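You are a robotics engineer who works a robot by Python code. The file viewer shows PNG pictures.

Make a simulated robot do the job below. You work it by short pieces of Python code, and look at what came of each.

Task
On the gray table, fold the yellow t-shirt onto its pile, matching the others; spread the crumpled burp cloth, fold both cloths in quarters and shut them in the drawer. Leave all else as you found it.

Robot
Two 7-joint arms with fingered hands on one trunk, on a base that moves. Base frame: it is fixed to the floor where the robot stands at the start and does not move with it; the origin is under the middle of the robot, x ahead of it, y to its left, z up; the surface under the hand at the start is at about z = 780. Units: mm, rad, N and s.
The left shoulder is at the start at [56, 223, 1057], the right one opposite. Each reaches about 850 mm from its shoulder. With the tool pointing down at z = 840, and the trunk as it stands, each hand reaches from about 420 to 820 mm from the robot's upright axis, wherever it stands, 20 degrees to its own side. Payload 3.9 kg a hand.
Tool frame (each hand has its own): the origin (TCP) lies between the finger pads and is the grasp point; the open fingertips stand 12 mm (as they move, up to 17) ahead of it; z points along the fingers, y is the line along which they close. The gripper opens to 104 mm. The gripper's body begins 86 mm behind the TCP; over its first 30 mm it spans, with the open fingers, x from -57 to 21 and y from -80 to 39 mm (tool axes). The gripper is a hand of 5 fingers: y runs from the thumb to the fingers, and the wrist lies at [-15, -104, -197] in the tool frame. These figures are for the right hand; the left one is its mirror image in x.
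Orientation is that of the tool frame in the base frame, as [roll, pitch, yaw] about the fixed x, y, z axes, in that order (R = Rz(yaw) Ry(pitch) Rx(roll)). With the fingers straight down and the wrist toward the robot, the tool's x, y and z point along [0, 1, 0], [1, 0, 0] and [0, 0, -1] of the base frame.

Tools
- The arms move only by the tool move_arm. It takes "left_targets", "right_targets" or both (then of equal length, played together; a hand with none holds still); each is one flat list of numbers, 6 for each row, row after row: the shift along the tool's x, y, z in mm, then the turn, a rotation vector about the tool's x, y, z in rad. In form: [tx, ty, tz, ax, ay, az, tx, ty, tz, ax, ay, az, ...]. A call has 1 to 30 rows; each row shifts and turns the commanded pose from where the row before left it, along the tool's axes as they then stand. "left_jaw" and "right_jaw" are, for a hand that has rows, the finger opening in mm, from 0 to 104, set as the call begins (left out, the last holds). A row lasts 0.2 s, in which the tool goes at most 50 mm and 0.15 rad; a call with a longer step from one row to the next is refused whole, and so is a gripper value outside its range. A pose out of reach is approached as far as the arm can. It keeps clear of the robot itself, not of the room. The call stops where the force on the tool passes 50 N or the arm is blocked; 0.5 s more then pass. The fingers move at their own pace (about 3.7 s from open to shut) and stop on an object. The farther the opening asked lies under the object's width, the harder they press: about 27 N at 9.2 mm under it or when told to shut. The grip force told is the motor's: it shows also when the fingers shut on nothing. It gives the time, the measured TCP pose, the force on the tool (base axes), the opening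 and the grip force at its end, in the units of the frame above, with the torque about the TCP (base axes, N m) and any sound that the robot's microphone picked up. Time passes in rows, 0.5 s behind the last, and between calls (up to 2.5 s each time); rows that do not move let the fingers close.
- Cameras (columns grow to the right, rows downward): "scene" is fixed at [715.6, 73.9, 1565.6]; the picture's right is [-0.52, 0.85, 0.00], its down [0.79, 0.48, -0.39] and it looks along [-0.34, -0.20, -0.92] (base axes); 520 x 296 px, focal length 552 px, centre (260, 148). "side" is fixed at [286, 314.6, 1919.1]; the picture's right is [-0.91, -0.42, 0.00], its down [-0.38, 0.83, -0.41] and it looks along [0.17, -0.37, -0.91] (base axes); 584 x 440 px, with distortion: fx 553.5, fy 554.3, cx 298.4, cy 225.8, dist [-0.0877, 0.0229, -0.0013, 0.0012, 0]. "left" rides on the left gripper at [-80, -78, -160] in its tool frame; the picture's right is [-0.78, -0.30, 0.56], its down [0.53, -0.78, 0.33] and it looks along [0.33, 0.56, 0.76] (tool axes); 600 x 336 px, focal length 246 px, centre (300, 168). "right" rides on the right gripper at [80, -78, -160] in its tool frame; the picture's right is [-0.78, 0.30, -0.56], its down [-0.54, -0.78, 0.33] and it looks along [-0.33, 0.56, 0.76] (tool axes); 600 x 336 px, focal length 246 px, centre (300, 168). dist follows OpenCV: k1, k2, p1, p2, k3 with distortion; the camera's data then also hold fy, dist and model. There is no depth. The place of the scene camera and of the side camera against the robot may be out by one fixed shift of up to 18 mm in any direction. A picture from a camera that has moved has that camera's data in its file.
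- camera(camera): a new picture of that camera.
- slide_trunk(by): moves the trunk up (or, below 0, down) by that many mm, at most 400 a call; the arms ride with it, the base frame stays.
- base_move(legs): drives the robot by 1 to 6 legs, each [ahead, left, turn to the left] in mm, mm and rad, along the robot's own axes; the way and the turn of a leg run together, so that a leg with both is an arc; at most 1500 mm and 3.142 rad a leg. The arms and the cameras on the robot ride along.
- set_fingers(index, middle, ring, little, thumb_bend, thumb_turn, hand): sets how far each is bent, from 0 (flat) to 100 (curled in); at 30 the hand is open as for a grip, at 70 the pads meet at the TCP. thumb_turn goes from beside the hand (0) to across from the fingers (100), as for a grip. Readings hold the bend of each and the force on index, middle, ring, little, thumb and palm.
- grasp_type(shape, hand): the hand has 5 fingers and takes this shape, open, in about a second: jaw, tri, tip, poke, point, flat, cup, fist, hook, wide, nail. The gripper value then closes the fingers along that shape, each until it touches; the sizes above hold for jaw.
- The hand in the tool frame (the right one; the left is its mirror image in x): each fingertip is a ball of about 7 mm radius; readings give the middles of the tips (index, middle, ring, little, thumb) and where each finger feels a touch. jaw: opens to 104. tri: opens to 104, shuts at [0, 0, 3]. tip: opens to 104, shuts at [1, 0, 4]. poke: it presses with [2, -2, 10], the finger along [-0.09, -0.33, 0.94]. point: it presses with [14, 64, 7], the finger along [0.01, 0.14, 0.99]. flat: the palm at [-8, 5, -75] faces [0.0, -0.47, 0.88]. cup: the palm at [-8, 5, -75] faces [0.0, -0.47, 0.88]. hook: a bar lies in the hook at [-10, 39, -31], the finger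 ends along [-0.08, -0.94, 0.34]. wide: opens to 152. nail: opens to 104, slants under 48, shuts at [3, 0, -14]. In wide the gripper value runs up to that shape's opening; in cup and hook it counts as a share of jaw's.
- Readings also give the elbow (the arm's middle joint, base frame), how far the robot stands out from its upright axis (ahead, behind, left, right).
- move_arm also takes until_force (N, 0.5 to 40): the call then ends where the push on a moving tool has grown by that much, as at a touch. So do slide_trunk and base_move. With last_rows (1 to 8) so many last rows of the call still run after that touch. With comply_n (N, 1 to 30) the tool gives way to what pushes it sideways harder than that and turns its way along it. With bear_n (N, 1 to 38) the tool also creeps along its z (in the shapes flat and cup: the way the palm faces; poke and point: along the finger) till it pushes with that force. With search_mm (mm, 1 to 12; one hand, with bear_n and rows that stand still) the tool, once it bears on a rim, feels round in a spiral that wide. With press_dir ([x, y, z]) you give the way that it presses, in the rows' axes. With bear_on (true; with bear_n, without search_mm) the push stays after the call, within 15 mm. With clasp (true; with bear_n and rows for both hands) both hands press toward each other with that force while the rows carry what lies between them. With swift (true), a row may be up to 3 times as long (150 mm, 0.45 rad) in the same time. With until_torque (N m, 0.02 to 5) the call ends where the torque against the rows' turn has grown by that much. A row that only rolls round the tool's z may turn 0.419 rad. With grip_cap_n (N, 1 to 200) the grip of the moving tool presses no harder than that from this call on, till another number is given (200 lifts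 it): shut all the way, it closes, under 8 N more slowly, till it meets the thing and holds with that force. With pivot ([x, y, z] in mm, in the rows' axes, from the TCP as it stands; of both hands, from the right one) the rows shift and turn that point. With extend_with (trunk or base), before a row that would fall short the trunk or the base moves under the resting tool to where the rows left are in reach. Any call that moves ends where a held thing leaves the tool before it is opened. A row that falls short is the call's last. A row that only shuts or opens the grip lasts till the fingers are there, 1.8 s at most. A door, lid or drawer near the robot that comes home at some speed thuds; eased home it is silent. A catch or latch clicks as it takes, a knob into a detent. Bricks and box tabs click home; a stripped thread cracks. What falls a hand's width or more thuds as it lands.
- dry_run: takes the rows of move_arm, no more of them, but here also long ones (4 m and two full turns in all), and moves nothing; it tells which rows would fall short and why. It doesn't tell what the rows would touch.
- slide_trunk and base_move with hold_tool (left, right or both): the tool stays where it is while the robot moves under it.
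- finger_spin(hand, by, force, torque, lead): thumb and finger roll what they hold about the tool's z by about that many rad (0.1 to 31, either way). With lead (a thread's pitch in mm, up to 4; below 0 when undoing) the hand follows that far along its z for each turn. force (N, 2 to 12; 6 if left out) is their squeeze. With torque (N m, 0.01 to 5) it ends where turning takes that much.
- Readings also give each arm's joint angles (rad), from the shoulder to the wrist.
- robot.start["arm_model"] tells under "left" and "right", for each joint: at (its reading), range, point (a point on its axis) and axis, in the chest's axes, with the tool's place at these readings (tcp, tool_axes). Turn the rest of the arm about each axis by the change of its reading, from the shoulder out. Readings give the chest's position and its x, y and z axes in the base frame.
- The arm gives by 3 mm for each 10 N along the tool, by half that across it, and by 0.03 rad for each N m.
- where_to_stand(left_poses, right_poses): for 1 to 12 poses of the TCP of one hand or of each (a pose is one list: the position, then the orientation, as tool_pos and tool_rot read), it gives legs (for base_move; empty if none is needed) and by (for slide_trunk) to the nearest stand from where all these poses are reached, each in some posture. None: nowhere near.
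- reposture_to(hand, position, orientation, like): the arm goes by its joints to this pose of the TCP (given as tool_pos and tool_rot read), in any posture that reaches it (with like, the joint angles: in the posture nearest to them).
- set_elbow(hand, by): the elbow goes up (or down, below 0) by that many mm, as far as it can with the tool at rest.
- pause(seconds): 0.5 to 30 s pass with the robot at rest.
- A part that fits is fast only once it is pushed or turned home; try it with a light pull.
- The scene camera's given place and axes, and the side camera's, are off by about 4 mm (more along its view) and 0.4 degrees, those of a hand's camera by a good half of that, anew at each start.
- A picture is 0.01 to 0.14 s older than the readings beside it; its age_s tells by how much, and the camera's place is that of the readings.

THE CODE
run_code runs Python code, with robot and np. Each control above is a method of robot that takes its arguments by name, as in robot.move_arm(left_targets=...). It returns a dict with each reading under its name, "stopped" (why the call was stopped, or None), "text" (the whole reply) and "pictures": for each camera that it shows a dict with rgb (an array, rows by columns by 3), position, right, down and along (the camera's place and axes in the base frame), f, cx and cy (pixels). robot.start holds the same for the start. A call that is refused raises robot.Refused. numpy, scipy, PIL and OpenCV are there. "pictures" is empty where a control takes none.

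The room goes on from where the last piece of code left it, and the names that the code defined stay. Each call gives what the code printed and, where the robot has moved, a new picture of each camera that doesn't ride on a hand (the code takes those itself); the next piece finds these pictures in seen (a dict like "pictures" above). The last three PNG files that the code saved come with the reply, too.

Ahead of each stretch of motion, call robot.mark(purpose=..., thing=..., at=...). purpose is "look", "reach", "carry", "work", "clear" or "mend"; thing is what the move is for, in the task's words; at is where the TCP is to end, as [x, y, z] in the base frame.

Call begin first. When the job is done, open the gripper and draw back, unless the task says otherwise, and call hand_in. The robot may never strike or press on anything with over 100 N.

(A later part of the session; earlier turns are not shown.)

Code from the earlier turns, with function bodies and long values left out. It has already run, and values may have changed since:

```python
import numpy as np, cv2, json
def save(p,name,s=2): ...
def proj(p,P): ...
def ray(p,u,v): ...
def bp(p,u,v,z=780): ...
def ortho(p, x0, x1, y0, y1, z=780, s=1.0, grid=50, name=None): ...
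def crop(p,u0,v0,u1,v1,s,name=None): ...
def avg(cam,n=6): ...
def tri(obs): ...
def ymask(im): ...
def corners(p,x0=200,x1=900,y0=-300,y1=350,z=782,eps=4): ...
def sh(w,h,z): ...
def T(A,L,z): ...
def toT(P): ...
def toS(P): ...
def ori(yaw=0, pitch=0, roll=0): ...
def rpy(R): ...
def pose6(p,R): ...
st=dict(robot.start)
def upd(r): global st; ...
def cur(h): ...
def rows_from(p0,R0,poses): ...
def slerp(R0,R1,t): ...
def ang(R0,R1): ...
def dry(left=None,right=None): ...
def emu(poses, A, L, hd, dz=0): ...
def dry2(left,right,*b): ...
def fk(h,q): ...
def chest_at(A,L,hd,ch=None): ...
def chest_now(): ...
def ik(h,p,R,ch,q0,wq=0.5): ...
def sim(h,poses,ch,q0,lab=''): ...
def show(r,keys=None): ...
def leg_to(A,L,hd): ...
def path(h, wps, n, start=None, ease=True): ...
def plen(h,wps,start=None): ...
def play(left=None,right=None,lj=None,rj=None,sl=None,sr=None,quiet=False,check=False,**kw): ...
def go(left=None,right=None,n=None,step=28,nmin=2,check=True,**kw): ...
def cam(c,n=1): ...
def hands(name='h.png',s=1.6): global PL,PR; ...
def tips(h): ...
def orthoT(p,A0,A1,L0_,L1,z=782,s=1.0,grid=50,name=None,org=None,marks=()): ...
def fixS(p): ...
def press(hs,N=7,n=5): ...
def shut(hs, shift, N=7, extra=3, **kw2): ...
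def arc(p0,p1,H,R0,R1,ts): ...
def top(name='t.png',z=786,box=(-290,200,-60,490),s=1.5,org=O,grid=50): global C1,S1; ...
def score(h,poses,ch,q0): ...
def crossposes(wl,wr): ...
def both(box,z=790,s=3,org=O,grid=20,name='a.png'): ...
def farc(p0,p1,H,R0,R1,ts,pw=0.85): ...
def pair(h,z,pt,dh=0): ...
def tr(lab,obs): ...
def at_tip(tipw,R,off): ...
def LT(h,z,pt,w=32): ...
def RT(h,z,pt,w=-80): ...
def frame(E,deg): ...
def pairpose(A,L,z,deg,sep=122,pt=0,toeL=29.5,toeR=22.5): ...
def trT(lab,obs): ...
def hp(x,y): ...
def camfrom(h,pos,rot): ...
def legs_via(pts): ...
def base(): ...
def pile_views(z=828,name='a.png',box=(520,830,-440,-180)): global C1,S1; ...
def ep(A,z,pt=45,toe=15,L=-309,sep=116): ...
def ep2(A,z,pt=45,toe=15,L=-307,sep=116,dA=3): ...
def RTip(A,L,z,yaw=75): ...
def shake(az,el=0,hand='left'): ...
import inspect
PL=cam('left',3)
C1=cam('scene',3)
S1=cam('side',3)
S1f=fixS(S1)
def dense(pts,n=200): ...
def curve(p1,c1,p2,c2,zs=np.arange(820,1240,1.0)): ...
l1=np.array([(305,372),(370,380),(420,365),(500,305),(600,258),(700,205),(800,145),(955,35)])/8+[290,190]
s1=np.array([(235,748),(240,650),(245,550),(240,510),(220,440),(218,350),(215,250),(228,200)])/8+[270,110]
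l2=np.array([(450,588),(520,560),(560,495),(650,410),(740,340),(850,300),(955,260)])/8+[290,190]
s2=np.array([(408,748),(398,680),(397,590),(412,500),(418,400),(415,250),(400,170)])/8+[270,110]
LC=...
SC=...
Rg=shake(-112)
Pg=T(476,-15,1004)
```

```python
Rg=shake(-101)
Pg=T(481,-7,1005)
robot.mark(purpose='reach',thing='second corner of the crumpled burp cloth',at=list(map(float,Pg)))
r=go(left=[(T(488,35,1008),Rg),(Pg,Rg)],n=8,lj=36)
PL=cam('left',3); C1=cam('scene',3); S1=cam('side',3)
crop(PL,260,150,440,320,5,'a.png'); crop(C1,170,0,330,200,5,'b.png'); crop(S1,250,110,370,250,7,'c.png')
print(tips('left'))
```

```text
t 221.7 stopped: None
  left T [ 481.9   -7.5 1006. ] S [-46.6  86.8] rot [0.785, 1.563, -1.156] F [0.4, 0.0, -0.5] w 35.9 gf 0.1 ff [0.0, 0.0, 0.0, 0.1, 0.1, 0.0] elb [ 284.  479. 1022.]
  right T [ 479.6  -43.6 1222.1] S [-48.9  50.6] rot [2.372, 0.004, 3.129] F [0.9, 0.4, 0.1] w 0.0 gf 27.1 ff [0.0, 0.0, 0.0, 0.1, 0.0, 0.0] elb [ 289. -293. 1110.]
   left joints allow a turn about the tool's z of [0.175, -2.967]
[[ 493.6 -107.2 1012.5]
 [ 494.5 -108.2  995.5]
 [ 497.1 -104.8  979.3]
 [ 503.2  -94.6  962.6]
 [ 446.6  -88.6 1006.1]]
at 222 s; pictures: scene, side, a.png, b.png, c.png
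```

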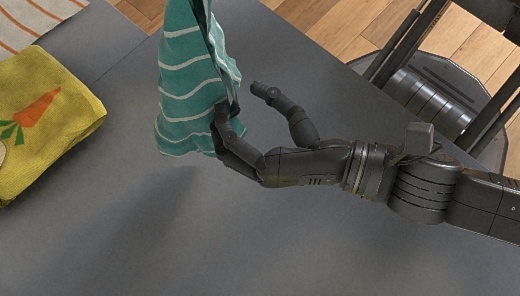

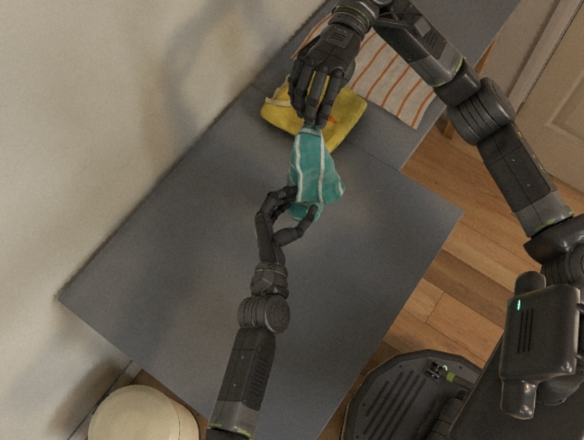

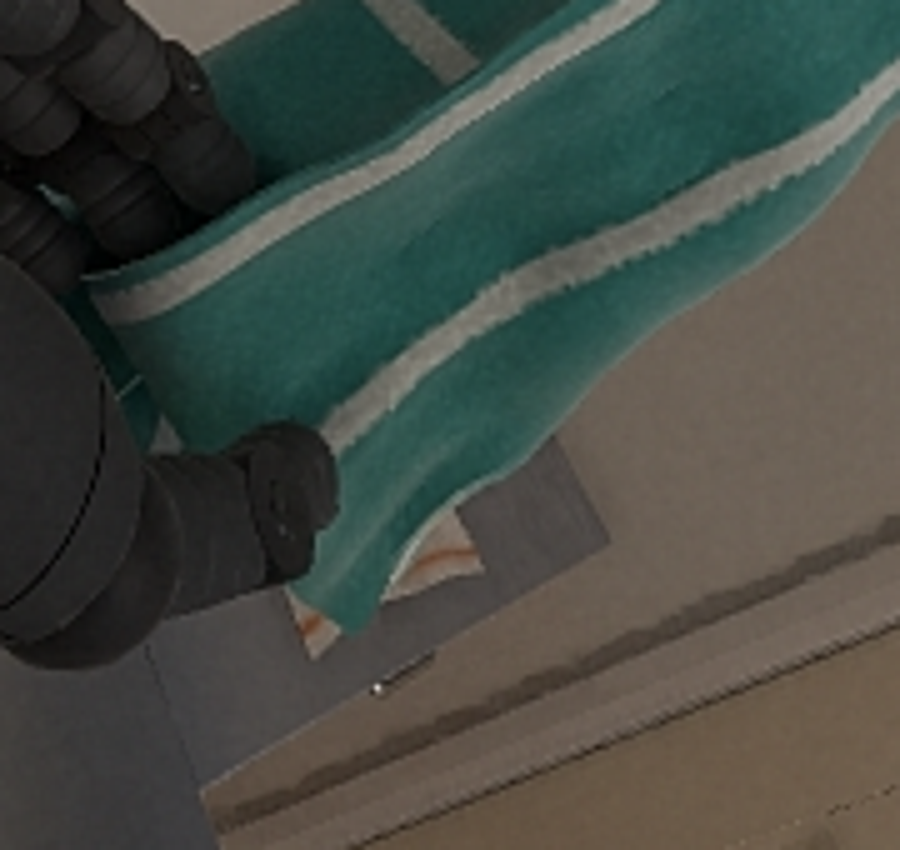

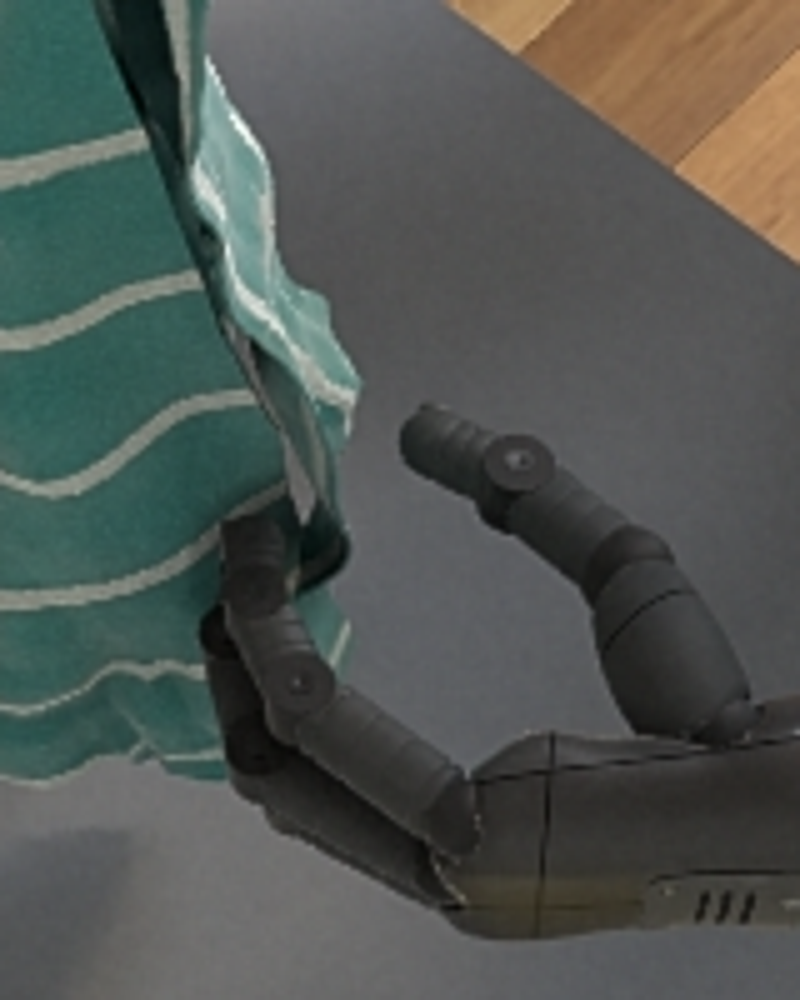

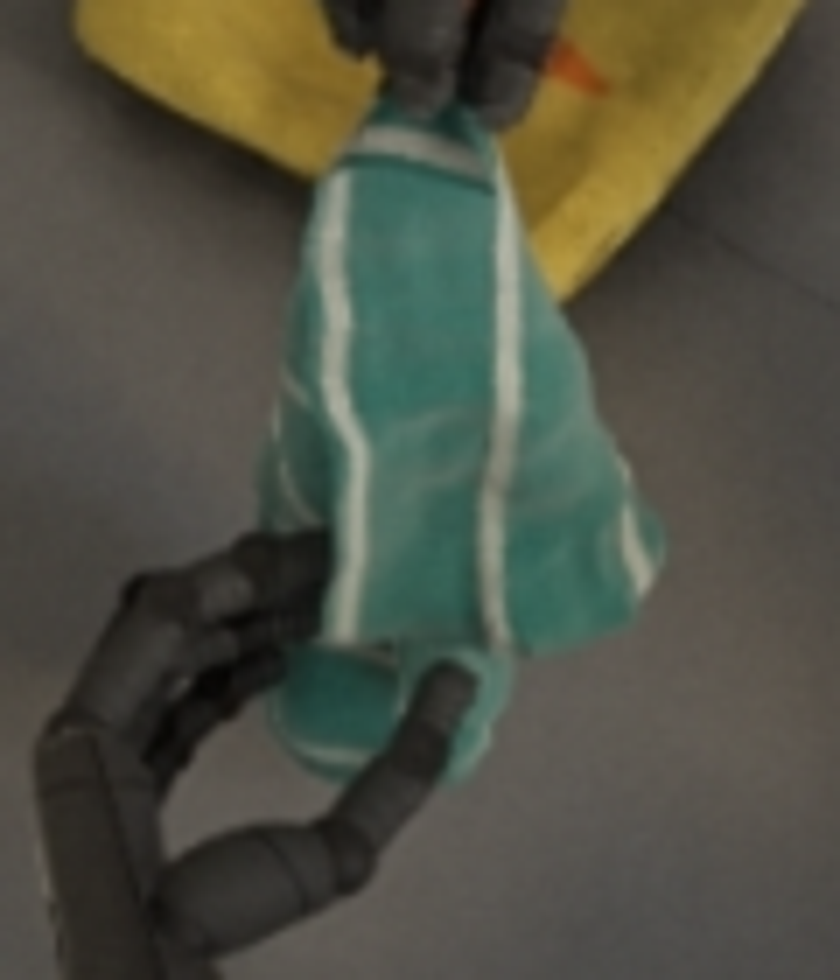

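```python
Pg2=T(479,-12.5,1004.5)
robot.mark(purpose='reach',thing='second corner of the crumpled burp cloth',at=list(map(float,Pg2)))
r=go(left=[(Pg2,Rg)],n=8,lj=0)
PL=cam('left',3); C1=cam('scene',3); S1=cam('side',3)
crop(PL,260,150,440,320,5,'a.png'); crop(C1,170,0,330,200,5,'b.png'); crop(S1,250,110,370,250,7,'c.png')
print(tips('left'))
```

```text
t 225.4 stopped: None
  left T [ 479.4  -11.7 1004.4] S [-49.2  82.5] rot [-2.041, 1.567, 2.293] F [0.2, 0.0, -0.8] w 0.0 gf 26.8 ff [0.0, 0.1, 0.1, 0.1, 0.1, 0.0] elb [ 287.  476. 1026.]
  right T [ 479.7  -43.5 1222.1] S [-48.9  50.7] rot [2.372, 0.004, 3.129] F [1.0, 0.4, 0.2] w 0.0 gf 26.9 ff [0.0, 0.0, 0.0, 0.1, 0.0, 0.0] elb [ 289. -293. 1110.]
   left joints allow a turn about the tool's z of [0.175, -2.967]
[[ 471.2 -104.3 1009.6]
 [ 472.1 -106.2  996. ]
 [ 468.8  -98.7  977.4]
 [ 475.6  -87.7  961.7]
 [ 459.2  -99.5 1005. ]]
at 225 s; pictures: scene, side, a.png, b.png, c.png
```

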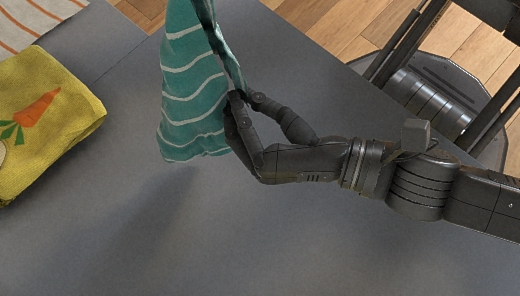

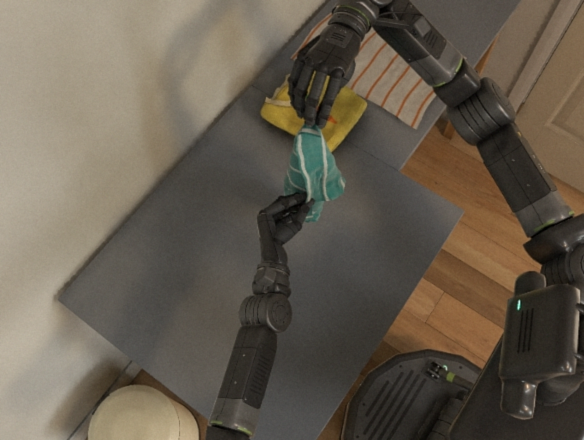

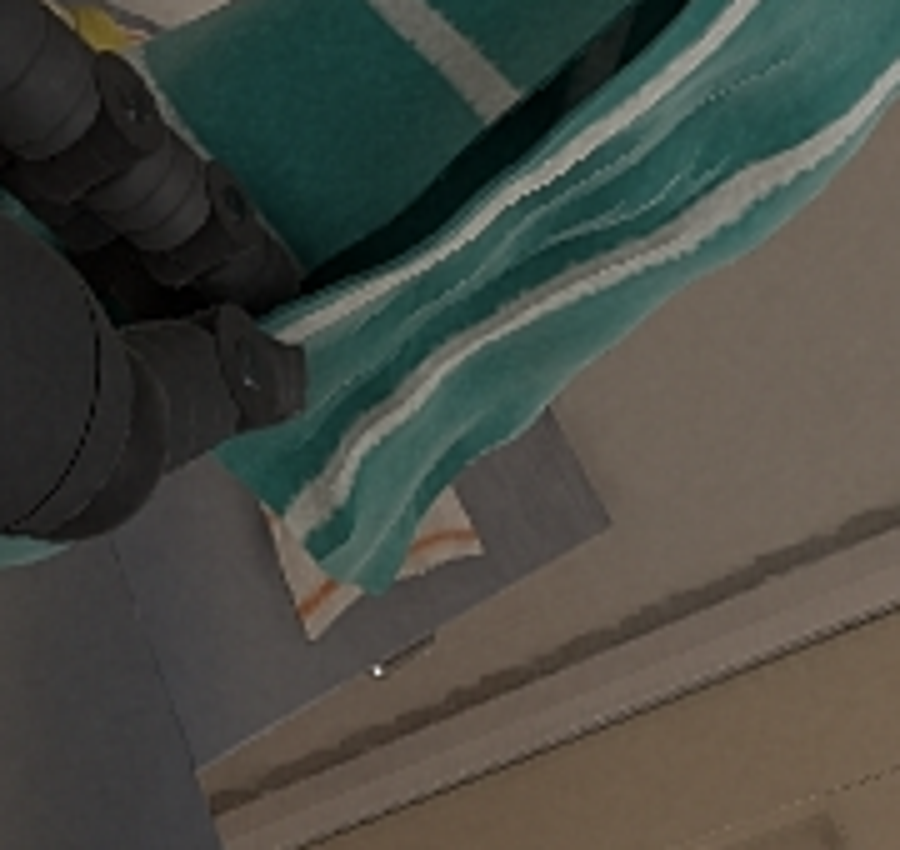

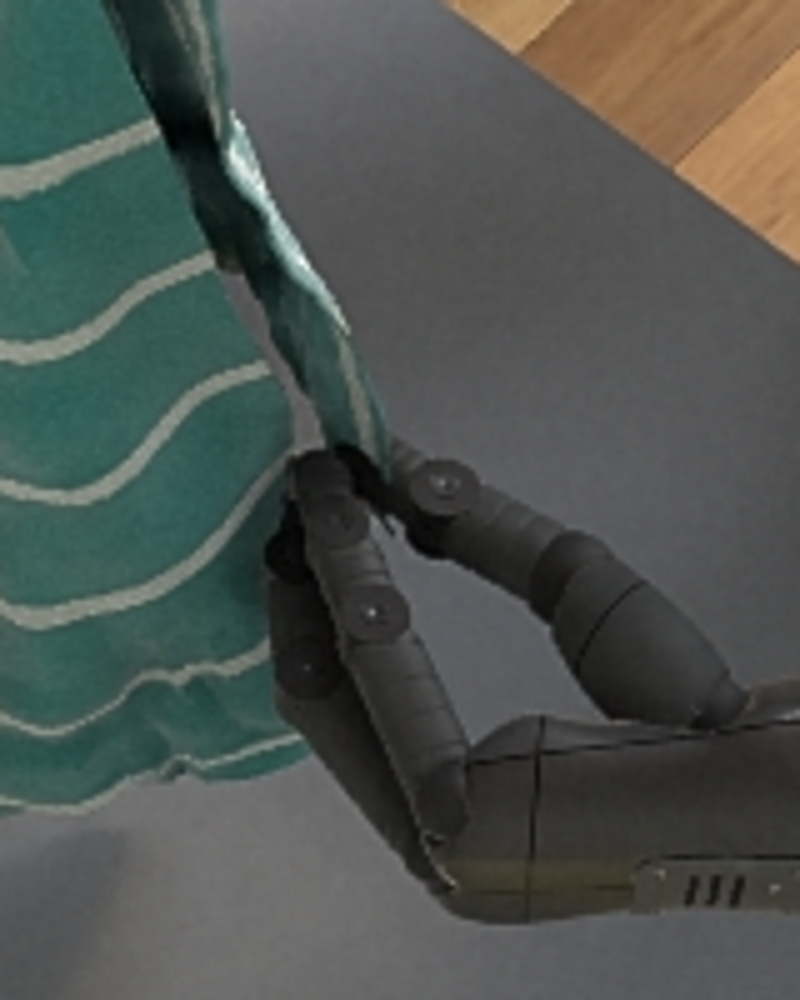

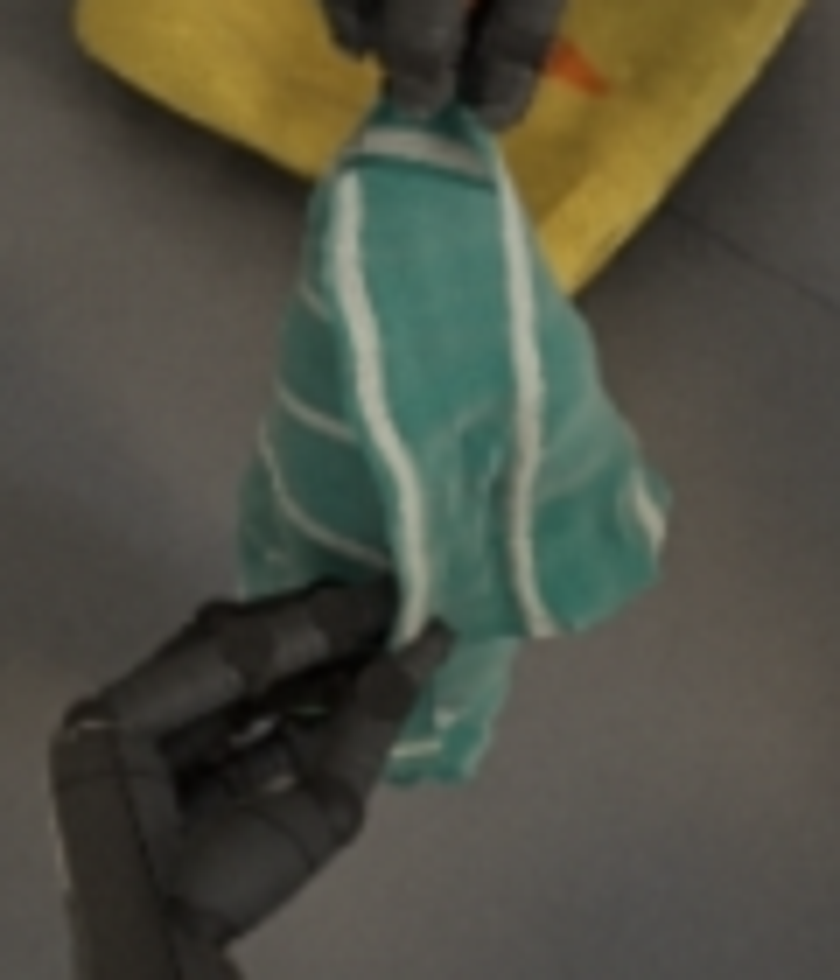

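```python
PR=cam('right',3)
save(PR,'a.png',2); crop(PL,480,40,600,200,6,'b.png'); crop(PR,240,130,420,300,5,'c.png')
print([toT(t) for t in tips('right')])
print(toT(PR['position']))
```

```text
[array([ 473.5,  -43.1, 1219.2]), array([ 488.1,  -33.4, 1223.6]), array([ 507.2,  -38. , 1222. ]), array([ 523.2,  -43.2, 1232.3]), array([ 481.4,  -45.1, 1218.7])]
[ 429.1 -222.3 1282.9]
at 225 s; pictures: a.png, b.png, c.png
```

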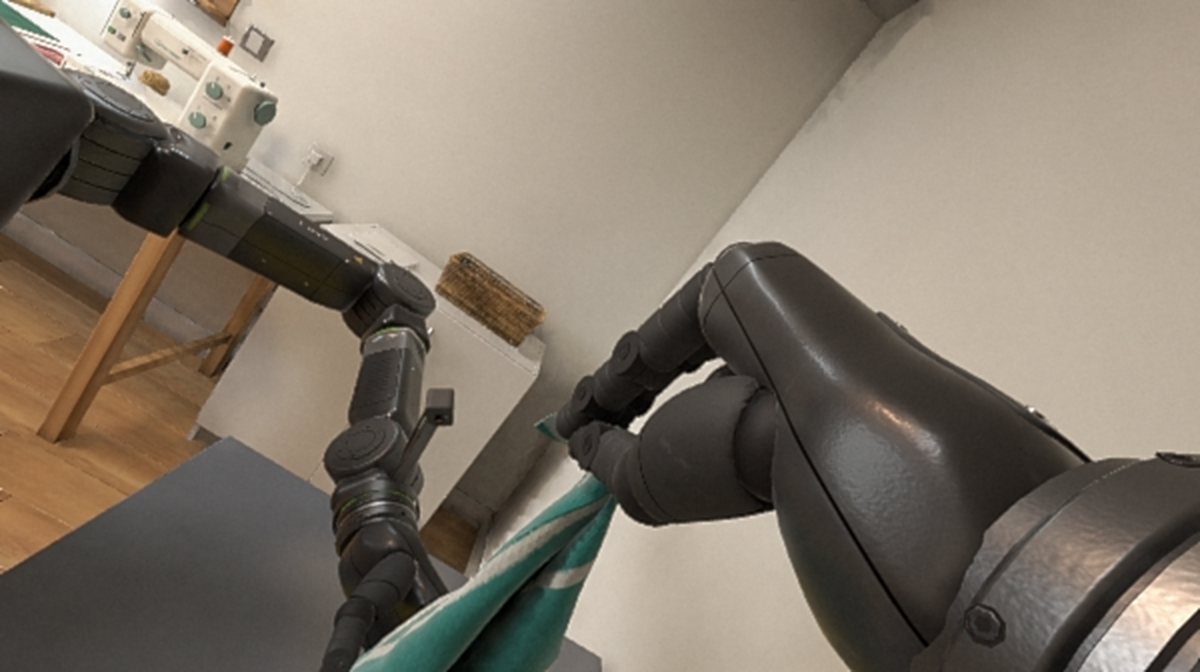

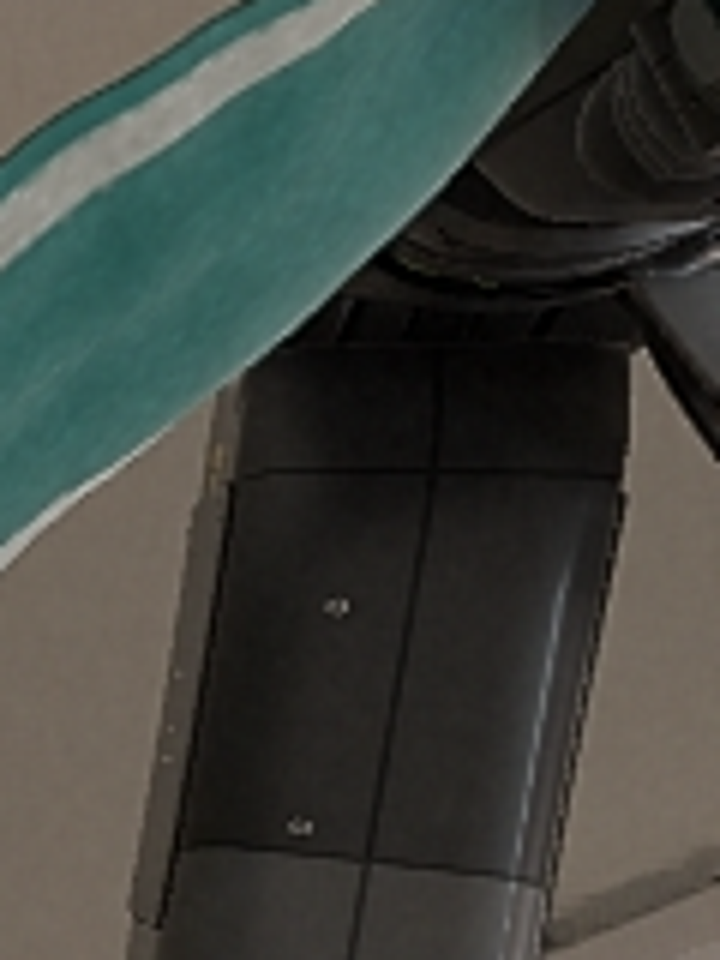

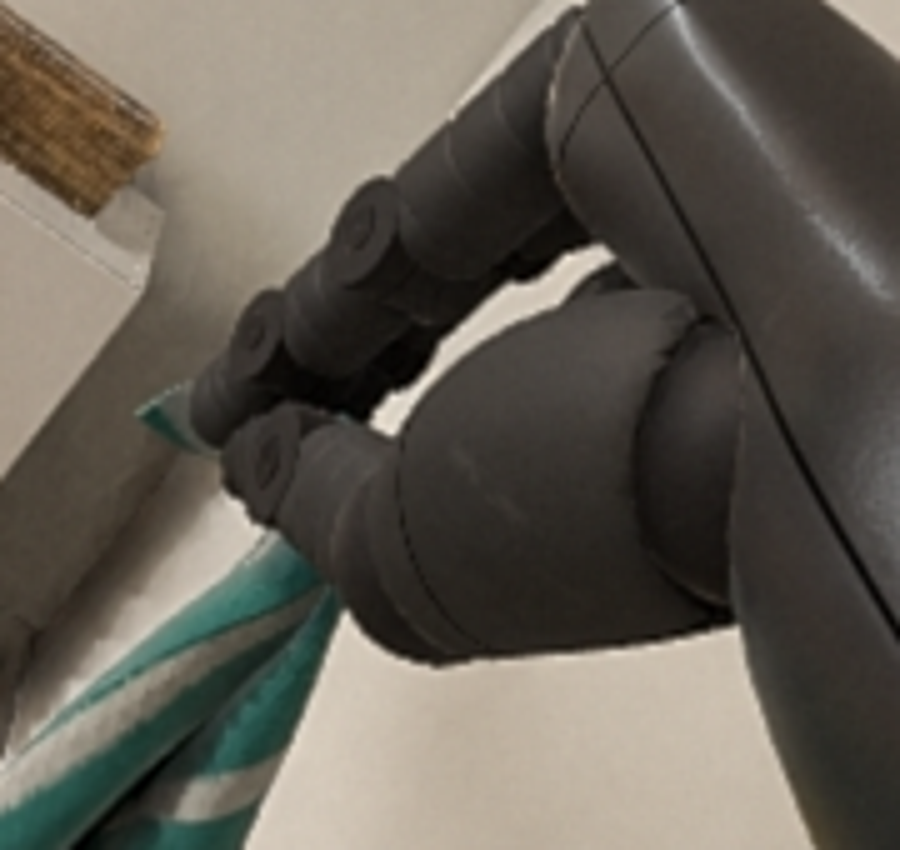

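```python
print(base())
def dvec(deg): return np.array([np.cos(np.radians(deg)),np.sin(np.radians(deg))])
def pp(cA,cL,z,th,sep=210,yl=None,yr=None,pl=40,pr=25):
    e=dvec(th-90)
    l=T(cA+e[0]*sep/2,cL+e[1]*sep/2,z); r=T(cA-e[0]*sep/2,cL-e[1]*sep/2,z)
    return (l,ori(th-180 if yl is None else yl,pl)),(r,ori(th if yr is None else yr,pr))
import io,contextlib
def drq(l,r,*b):
    f=io.StringIO()
    with contextlib.redirect_stdout(f): o=dry2(l,r,*b)
    return f.getvalue().strip()[:230]
for th,yl,yr,c0,c1 in [(90,-70,90,(470,-80),(470,270)),(110,-60,100,(540,-80),(420,250)),(125,-50,105,(590,-80),(390,205)),(135,-45,110,(610,-60),(365,190))]:
    l0,r0=pp(*c0,1135,th,yl=yl,yr=yr,pl=45,pr=44); l1,r1=pp(*c1,800,th,yl=yl,yr=yr,pl=45,pr=10)
    print(th); print('  hang',drq([l0],[r0])); print('  down',drq([l0,l1],[r0,r1]))
```

```text
[-47.5  85.1  -0.4]
90
  hang () every row is in reach
  down () every row is in reach
110
  hang () every row is in reach
  down () every row is in reach
125
  hang () every row is in reach
  down () every row is in reach
135
  hang () right hand would fall short: row 1 (row 1: joint 6 at its end (1 is at the shoulder); short by 53.0 mm and 0.07 rad; no clear posture reaches the last pose from here; it does with the base 100.0 mm ahead and 0.0 to the left; it
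  down () right hand would fall short: row 1 (row 1: joint 6 at its end (1 is at the shoulder); short by 53.0 mm and 0.07 rad; another posture of the arm reaches the last pose; with extend_with the robot looks for a place from which the
at 225 s; pictures: scene, side
```

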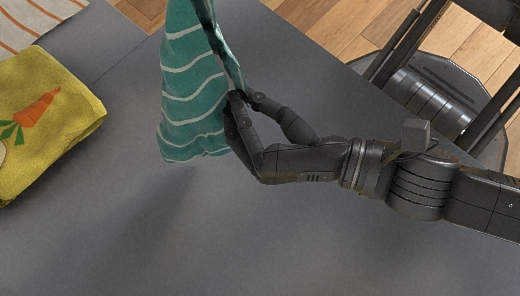

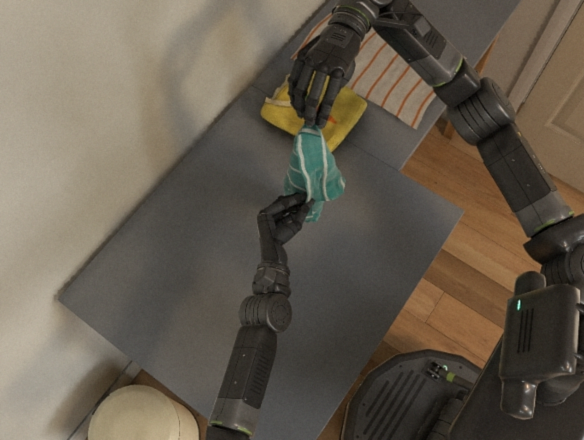

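```python
from scipy.spatial.transform import Rotation as Rot, Slerp
def slerp(R0,R1,s): return Slerp([0,1],Rot.from_matrix([R0,R1]))(s).as_matrix()
pl0,Rl0=cur('left'); pr0,Rr0=cur('right')
a0=toT(pr0); rel0=toT(pl0)-a0
a1=np.array([392,-90,1150.]); rel1=np.array([210,0,0.])
N=16; Ls=[];Rs=[]
for i in range(1,N+1):
    s=i/N; s=s*s*(3-2*s)*0.6+0.4*s
    ang=np.pi/2*s
    u=rel0/np.linalg.norm(rel0)*np.cos(ang)+rel1/210*np.sin(ang); u/=np.linalg.norm(u)
    d=np.linalg.norm(rel0)*(1-min(1,s*3))+206*min(1,s*3)+4*s
    a=a0+(a1-a0)*np.array([s,s,s**2])
    Rs.append((T(*a),slerp(Rr0,ori(92,35),s))); Ls.append((T(*(a+u*d)),slerp(Rl0,ori(-72,42),s)))
print(max(np.linalg.norm(Ls[i+1][0]-Ls[i][0]) for i in range(N-1)), max(np.linalg.norm(Rot.from_matrix(Ls[i][1].T@Ls[i+1][1]).as_rotvec()) for i in range(N-1)))
print(drq(Ls,Rs))
l1,r1=pp(497,255,800,90,yl=-72,yr=90,pl=50,pr=5)
print(drq([Ls[-1],l1],[Rs[-1],r1]))
print(st.keys() if hasattr(st,'keys') else st)
```

```text
18.542444123803566 0.1294572285765584
() every row is in reach
() every row is in reach
dict_keys(['stopped', 'text', 'time', 'left_tool_pos', 'left_tool_rot', 'left_ft_force', 'left_moment', 'left_grip_width', 'left_finger_force', 'left_shape', 'left_bend', 'left_finger forces', 'left_fingertips', 'left_joint angles', 'left_elbow', 'right_tool_pos', 'right_tool_rot', 'right_ft_force', 'right_moment', 'right_grip_width', 'right_finger_force', 'right_shape', 'right_bend', 'right_finger forces', 'right_fingertips', 'right_joint angles', 'right_elbow', 'trunk travel left (down, up)', 'robot x, y, heading', 'stands out', 'chest position', 'chest axes', 'pictures', 'arm_model', "left joints allow a turn about the tool's z of", "right joints allow a turn about the tool's z of", 'left_mean force', 'right_mean force',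 'right_touch'])
at 225 s; pictures: scene, side
```

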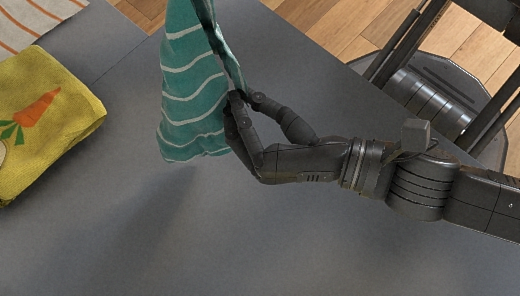

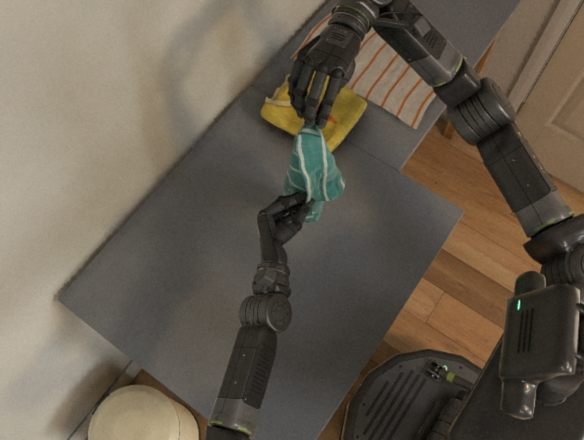

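```python
robot.mark(purpose='work',thing='spread the crumpled burp cloth',at=list(map(float,Ls[-1][0])))
r=play(left=Ls,right=Rs)
hands('h.png')
```

```text
t 229.8 stopped: None
  left T [ 601.3  -90.2 1150.2] S [72.8  4. ] rot [2.408, 0.003, 0.134] F [0.3, -0.1, -0.8] w 0.0 gf 26.0 ff [0.1, 0.1, 0.0, 0.0, 0.0, 0.0] elb [ 332.  283. 1096.]
  right T [ 391.8  -90.9 1150.5] S [-136.7    3.3] rot [2.533, -0.003, 3.0] F [0.8, 0.5, 0.1] w 0.0 gf 26.9 ff [0.0, 0.0, 0.0, 0.0, 0.1, 0.0] elb [ 208. -397. 1060.]
   left joints allow a turn about the tool's z of [0.175, -1.92]
   right joints allow a turn about the tool's z of [3.84, -1.047]
at 230 s; pictures: scene, side, h.png
```

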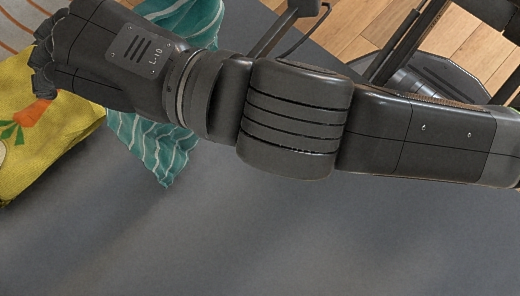

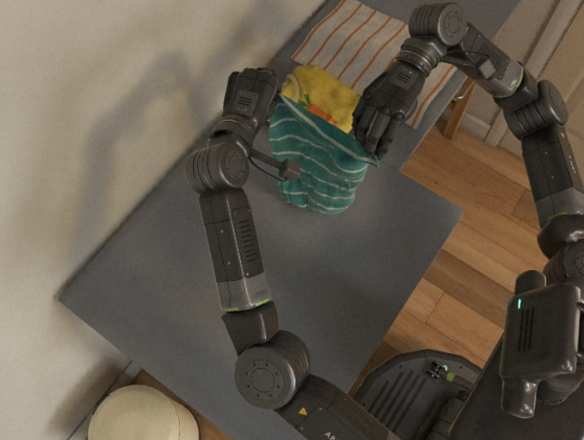

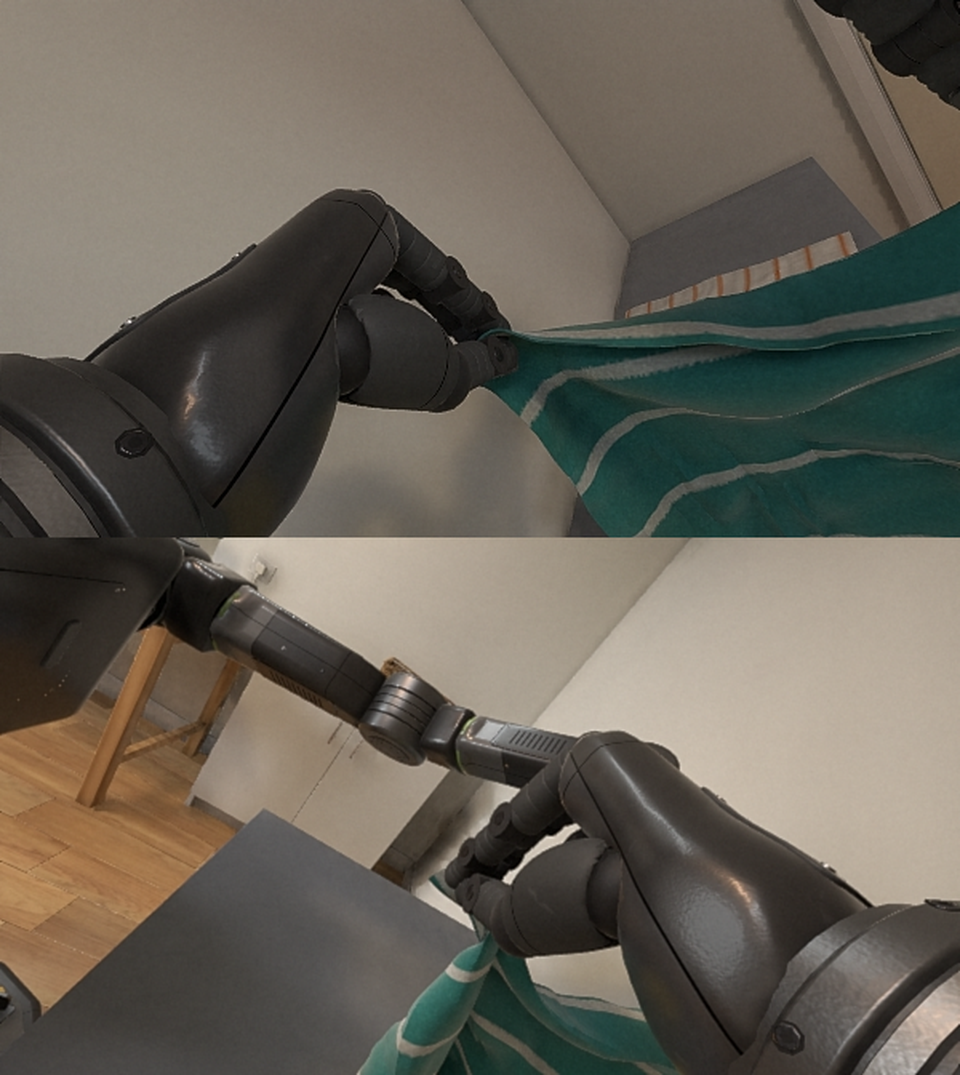

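```python
S1=fixS(cam('side',3)); C1=cam('scene',3)
crop(S1,240,70,410,230,6,'a.png'); crop(C1,80,0,260,200,5,'b.png')
```

```text
at 232 s; pictures: a.png, b.png
```

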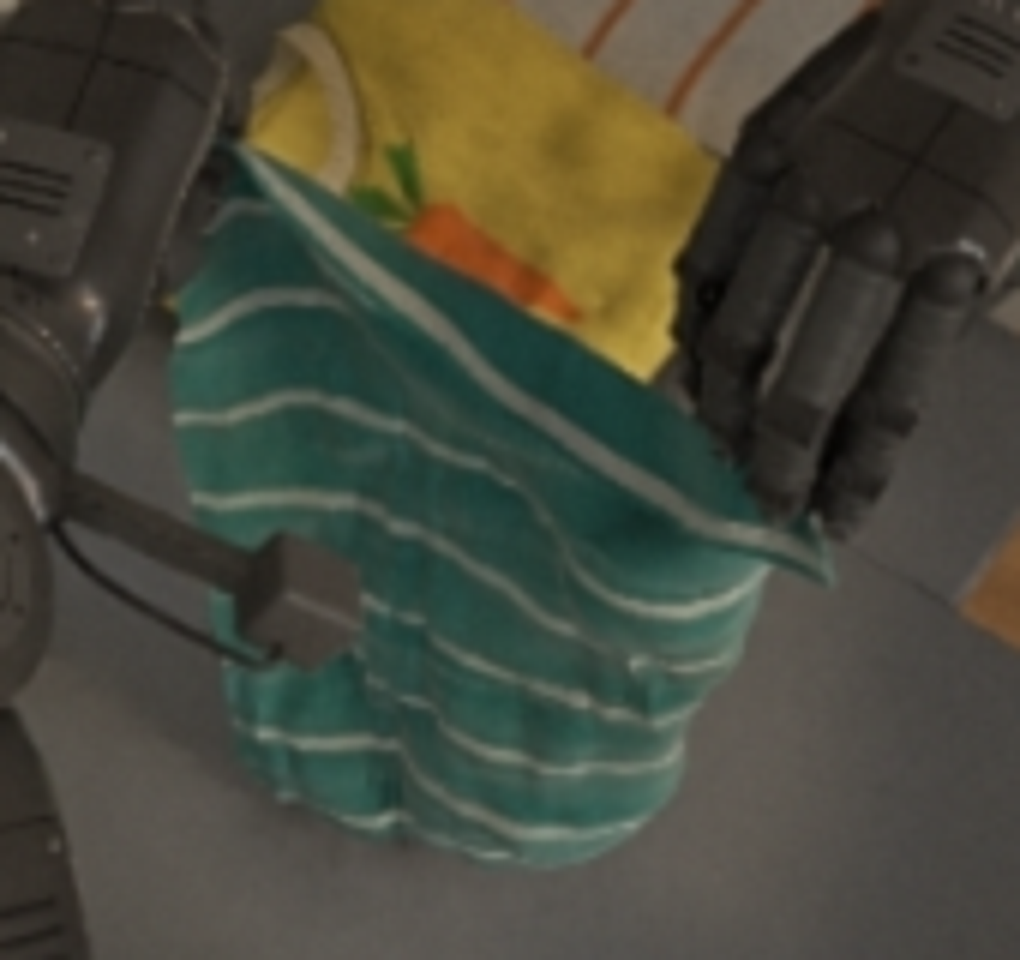

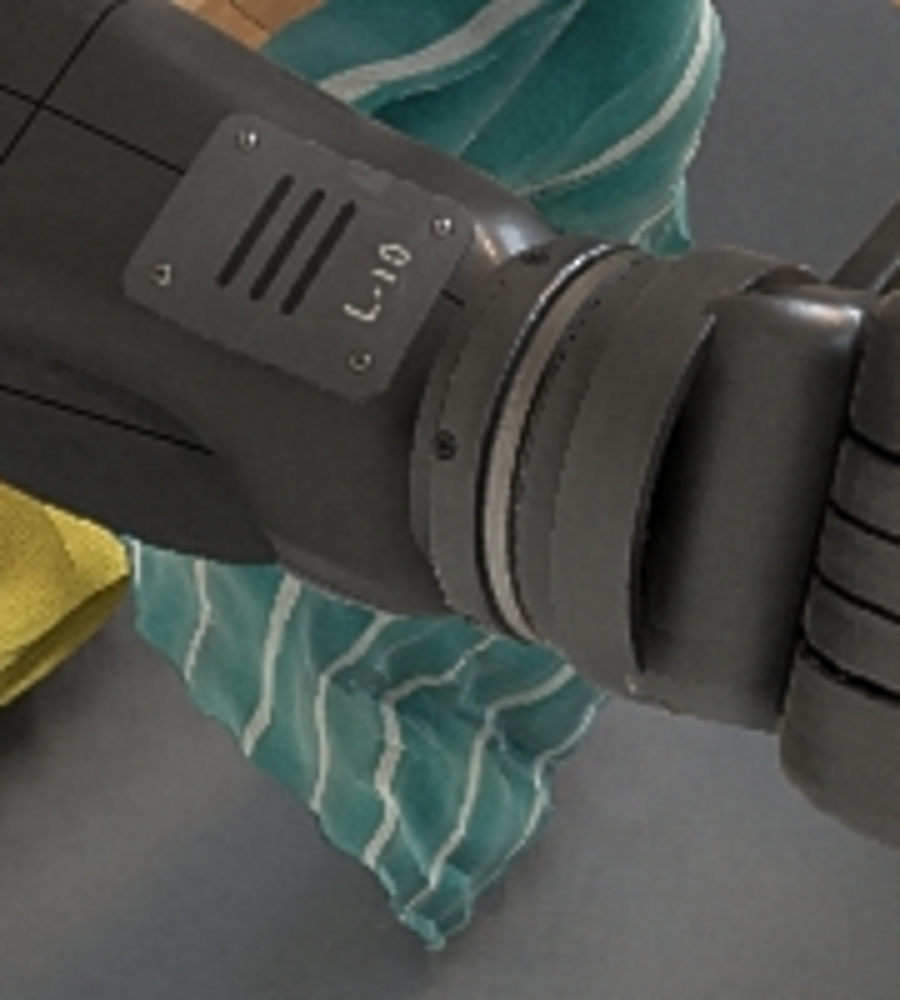

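```python
pl0,Rl0=cur('left'); pr0,Rr0=cur('right')
def drape(Lend=285,N=24):
    Ls=[];Rs=[]
    for i in range(1,N+1):
        s=i/N; s=s*s*(3-2*s)*0.5+0.5*s
        L=-90+(Lend+90)*s
        z=np.interp(s,[0,0.1,0.45,0.8,0.93,1],[1150,1112,965,838,808,800])
        sep=210+13*min(1,s*4)
        cA=497
        Ls.append((T(cA+sep/2,L+4*s,z+3*s),slerp(Rl0,ori(-72,48),s)))
        Rs.append((T(cA-sep/2,L,z),slerp(Rr0,ori(88,0),s)))
    return Ls,Rs
Ls,Rs=drape()
print(drq(Ls,Rs))
q=st['left_joint angles']; 
o=sim('left',Ls,chest_now(),np.array(q),'L'); print(o)
o=sim('right',Rs,chest_now(),np.array(st['right_joint angles']),'R'); print(o)
```

```text
() every row is in reach
Traceback (most recent call last):
  File "code95", line 16, in <module>
    o=sim('left',Ls,chest_now(),np.array(q),'L'); print(o)
  File "code8", line 37, in sim
    q,e,a,pts=ik(h,p,R,ch,q)
              ~~^^^^^^^^^^^^
  File "code8", line 33, in ik
    return q,np.linalg.norm(P-pc),ang(Rr,Rc),(ch[1]@pts.T).T+ch[0]
                                  ~~~^^^^^^^
TypeError: 'float' object is not callable
at 234 s; pictures: scene, side
```

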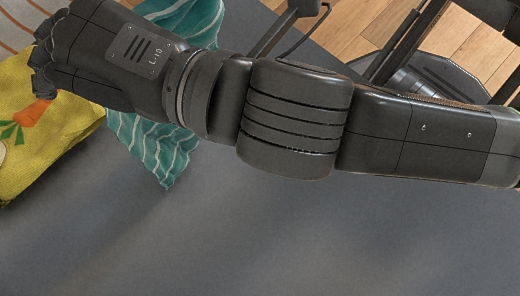

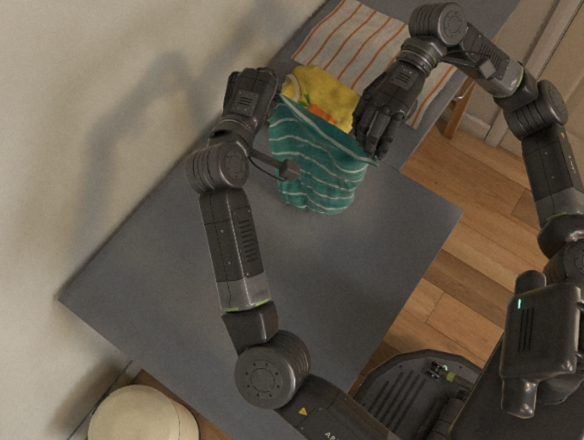

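```python
def ang(R1,R2): return float(np.linalg.norm(Rot.from_matrix(np.asarray(R1).T@np.asarray(R2)).as_rotvec()))
import builtins,types
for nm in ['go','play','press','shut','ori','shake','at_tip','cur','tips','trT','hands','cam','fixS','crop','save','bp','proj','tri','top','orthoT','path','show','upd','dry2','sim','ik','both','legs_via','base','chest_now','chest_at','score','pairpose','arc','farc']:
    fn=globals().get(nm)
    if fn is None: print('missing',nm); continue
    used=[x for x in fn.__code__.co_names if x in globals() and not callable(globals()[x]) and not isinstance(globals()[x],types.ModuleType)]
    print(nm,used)
o_=sim('left',Ls,chest_now(),np.array(st['left_joint angles']),'L')
o_=sim('right',Rs,chest_now(),np.array(st['right_joint angles']),'R')
```

```text
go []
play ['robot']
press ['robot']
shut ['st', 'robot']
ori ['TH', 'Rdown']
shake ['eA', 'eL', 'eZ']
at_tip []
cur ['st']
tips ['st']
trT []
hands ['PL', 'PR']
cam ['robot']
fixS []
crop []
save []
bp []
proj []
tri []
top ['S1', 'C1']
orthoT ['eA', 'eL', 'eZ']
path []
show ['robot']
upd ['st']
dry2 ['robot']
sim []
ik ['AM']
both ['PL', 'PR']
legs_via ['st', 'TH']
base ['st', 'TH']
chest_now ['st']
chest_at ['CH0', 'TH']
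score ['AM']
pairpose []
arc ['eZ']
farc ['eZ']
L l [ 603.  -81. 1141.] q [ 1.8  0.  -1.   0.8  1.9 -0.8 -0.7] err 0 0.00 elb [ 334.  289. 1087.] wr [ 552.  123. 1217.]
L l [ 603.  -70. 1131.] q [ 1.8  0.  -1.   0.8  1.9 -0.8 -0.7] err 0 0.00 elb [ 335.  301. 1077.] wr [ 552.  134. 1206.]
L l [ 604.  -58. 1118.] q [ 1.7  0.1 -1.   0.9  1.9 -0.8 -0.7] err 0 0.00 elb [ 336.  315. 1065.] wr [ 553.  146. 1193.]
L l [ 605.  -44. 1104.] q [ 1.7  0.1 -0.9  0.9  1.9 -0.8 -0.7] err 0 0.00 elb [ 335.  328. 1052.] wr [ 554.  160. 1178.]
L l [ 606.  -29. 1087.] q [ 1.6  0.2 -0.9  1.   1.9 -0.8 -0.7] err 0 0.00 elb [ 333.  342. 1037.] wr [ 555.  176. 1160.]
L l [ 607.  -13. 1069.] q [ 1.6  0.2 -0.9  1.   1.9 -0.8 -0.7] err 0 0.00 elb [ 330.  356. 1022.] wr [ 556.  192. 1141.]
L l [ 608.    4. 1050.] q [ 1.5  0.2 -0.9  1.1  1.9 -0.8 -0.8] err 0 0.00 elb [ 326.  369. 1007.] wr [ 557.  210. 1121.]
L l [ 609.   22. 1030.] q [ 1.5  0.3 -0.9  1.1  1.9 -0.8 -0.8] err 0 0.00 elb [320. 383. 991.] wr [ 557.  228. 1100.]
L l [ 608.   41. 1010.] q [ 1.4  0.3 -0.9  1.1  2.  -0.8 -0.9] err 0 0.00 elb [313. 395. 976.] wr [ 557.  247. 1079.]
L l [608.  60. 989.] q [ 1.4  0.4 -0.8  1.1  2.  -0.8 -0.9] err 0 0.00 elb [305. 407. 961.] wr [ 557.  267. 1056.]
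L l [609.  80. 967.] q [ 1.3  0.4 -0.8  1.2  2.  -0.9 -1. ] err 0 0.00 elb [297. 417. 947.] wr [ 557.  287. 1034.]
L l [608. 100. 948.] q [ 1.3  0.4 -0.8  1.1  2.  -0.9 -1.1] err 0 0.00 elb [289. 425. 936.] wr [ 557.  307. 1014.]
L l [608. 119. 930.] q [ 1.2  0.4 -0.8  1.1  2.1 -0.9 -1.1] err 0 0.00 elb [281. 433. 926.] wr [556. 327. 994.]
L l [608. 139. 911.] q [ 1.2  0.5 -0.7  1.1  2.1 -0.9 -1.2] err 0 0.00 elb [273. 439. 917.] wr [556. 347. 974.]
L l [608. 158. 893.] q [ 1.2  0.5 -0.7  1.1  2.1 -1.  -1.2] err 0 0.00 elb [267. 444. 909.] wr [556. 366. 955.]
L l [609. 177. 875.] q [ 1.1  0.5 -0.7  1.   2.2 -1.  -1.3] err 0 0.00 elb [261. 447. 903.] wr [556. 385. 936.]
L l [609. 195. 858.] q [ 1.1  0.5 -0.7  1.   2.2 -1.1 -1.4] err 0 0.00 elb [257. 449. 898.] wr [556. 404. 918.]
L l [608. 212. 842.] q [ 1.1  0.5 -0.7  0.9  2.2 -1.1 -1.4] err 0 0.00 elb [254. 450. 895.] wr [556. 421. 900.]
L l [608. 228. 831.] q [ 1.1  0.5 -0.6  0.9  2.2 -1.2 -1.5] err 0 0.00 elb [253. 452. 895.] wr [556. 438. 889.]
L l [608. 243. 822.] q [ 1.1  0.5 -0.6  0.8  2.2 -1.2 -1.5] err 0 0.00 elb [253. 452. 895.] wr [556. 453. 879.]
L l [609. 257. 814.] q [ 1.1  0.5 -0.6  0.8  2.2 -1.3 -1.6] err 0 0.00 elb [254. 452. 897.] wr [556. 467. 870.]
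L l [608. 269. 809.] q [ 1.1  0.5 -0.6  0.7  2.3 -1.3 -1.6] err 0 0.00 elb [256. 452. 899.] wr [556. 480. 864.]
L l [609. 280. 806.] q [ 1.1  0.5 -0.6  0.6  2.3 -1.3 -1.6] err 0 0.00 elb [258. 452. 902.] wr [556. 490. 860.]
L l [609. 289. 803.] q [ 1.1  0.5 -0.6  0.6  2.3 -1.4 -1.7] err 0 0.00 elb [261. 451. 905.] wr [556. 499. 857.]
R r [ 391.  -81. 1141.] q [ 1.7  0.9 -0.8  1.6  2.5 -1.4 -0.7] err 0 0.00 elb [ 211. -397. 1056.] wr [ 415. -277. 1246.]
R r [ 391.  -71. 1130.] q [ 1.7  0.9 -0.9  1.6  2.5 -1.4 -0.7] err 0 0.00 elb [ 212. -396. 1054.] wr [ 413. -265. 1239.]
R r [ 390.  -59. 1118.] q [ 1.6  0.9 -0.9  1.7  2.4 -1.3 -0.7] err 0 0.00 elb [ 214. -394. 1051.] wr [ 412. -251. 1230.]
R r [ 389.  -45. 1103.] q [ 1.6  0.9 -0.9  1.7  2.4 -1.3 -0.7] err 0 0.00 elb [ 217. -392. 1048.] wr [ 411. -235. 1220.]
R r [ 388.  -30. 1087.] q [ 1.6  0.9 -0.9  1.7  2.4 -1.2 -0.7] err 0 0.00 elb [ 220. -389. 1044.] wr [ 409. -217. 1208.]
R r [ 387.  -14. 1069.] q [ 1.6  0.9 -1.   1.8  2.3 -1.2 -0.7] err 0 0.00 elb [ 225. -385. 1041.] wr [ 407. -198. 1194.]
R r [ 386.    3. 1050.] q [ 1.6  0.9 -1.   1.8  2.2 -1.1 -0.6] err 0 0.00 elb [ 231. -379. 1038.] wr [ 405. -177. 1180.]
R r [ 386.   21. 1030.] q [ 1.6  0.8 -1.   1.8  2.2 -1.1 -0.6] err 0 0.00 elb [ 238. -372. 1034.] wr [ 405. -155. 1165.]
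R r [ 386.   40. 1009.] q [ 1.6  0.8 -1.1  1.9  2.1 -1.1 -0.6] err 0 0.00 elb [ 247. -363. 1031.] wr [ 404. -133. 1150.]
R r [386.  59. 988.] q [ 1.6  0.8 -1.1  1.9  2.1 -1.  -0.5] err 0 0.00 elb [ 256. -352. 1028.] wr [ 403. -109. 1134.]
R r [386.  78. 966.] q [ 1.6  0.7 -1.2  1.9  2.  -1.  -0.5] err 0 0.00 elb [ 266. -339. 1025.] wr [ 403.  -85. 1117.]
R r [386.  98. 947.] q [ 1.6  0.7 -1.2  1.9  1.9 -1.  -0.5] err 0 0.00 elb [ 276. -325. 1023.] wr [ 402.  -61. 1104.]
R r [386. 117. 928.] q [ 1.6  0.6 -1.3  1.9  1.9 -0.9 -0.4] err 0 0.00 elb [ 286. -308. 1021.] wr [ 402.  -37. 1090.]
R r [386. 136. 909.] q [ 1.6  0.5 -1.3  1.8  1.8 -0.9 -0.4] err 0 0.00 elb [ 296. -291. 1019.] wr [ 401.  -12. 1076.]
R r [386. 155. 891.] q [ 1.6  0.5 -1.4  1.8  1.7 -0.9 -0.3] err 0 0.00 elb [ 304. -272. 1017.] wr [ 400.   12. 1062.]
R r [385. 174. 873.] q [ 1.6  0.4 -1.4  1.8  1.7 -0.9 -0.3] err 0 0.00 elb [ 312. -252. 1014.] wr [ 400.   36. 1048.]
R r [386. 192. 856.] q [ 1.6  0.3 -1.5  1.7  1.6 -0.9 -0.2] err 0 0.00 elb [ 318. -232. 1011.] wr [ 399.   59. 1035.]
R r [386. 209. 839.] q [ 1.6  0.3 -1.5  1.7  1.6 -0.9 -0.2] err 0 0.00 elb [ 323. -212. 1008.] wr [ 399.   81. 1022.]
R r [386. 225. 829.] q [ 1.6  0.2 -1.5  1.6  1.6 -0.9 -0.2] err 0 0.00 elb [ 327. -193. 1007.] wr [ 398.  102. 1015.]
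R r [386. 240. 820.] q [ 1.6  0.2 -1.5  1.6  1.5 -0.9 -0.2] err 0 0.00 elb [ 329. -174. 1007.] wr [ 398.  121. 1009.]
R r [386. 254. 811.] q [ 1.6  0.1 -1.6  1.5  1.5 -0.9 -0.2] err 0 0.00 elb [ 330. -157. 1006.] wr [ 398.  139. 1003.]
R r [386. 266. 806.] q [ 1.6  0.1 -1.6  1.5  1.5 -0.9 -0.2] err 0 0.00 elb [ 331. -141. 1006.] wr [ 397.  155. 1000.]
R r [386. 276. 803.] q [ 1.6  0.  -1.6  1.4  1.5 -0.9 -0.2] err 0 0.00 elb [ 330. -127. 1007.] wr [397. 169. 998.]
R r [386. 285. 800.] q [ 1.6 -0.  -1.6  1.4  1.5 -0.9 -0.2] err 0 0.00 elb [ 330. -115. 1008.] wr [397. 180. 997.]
at 234 s; pictures: none, as the robot has not moved
```

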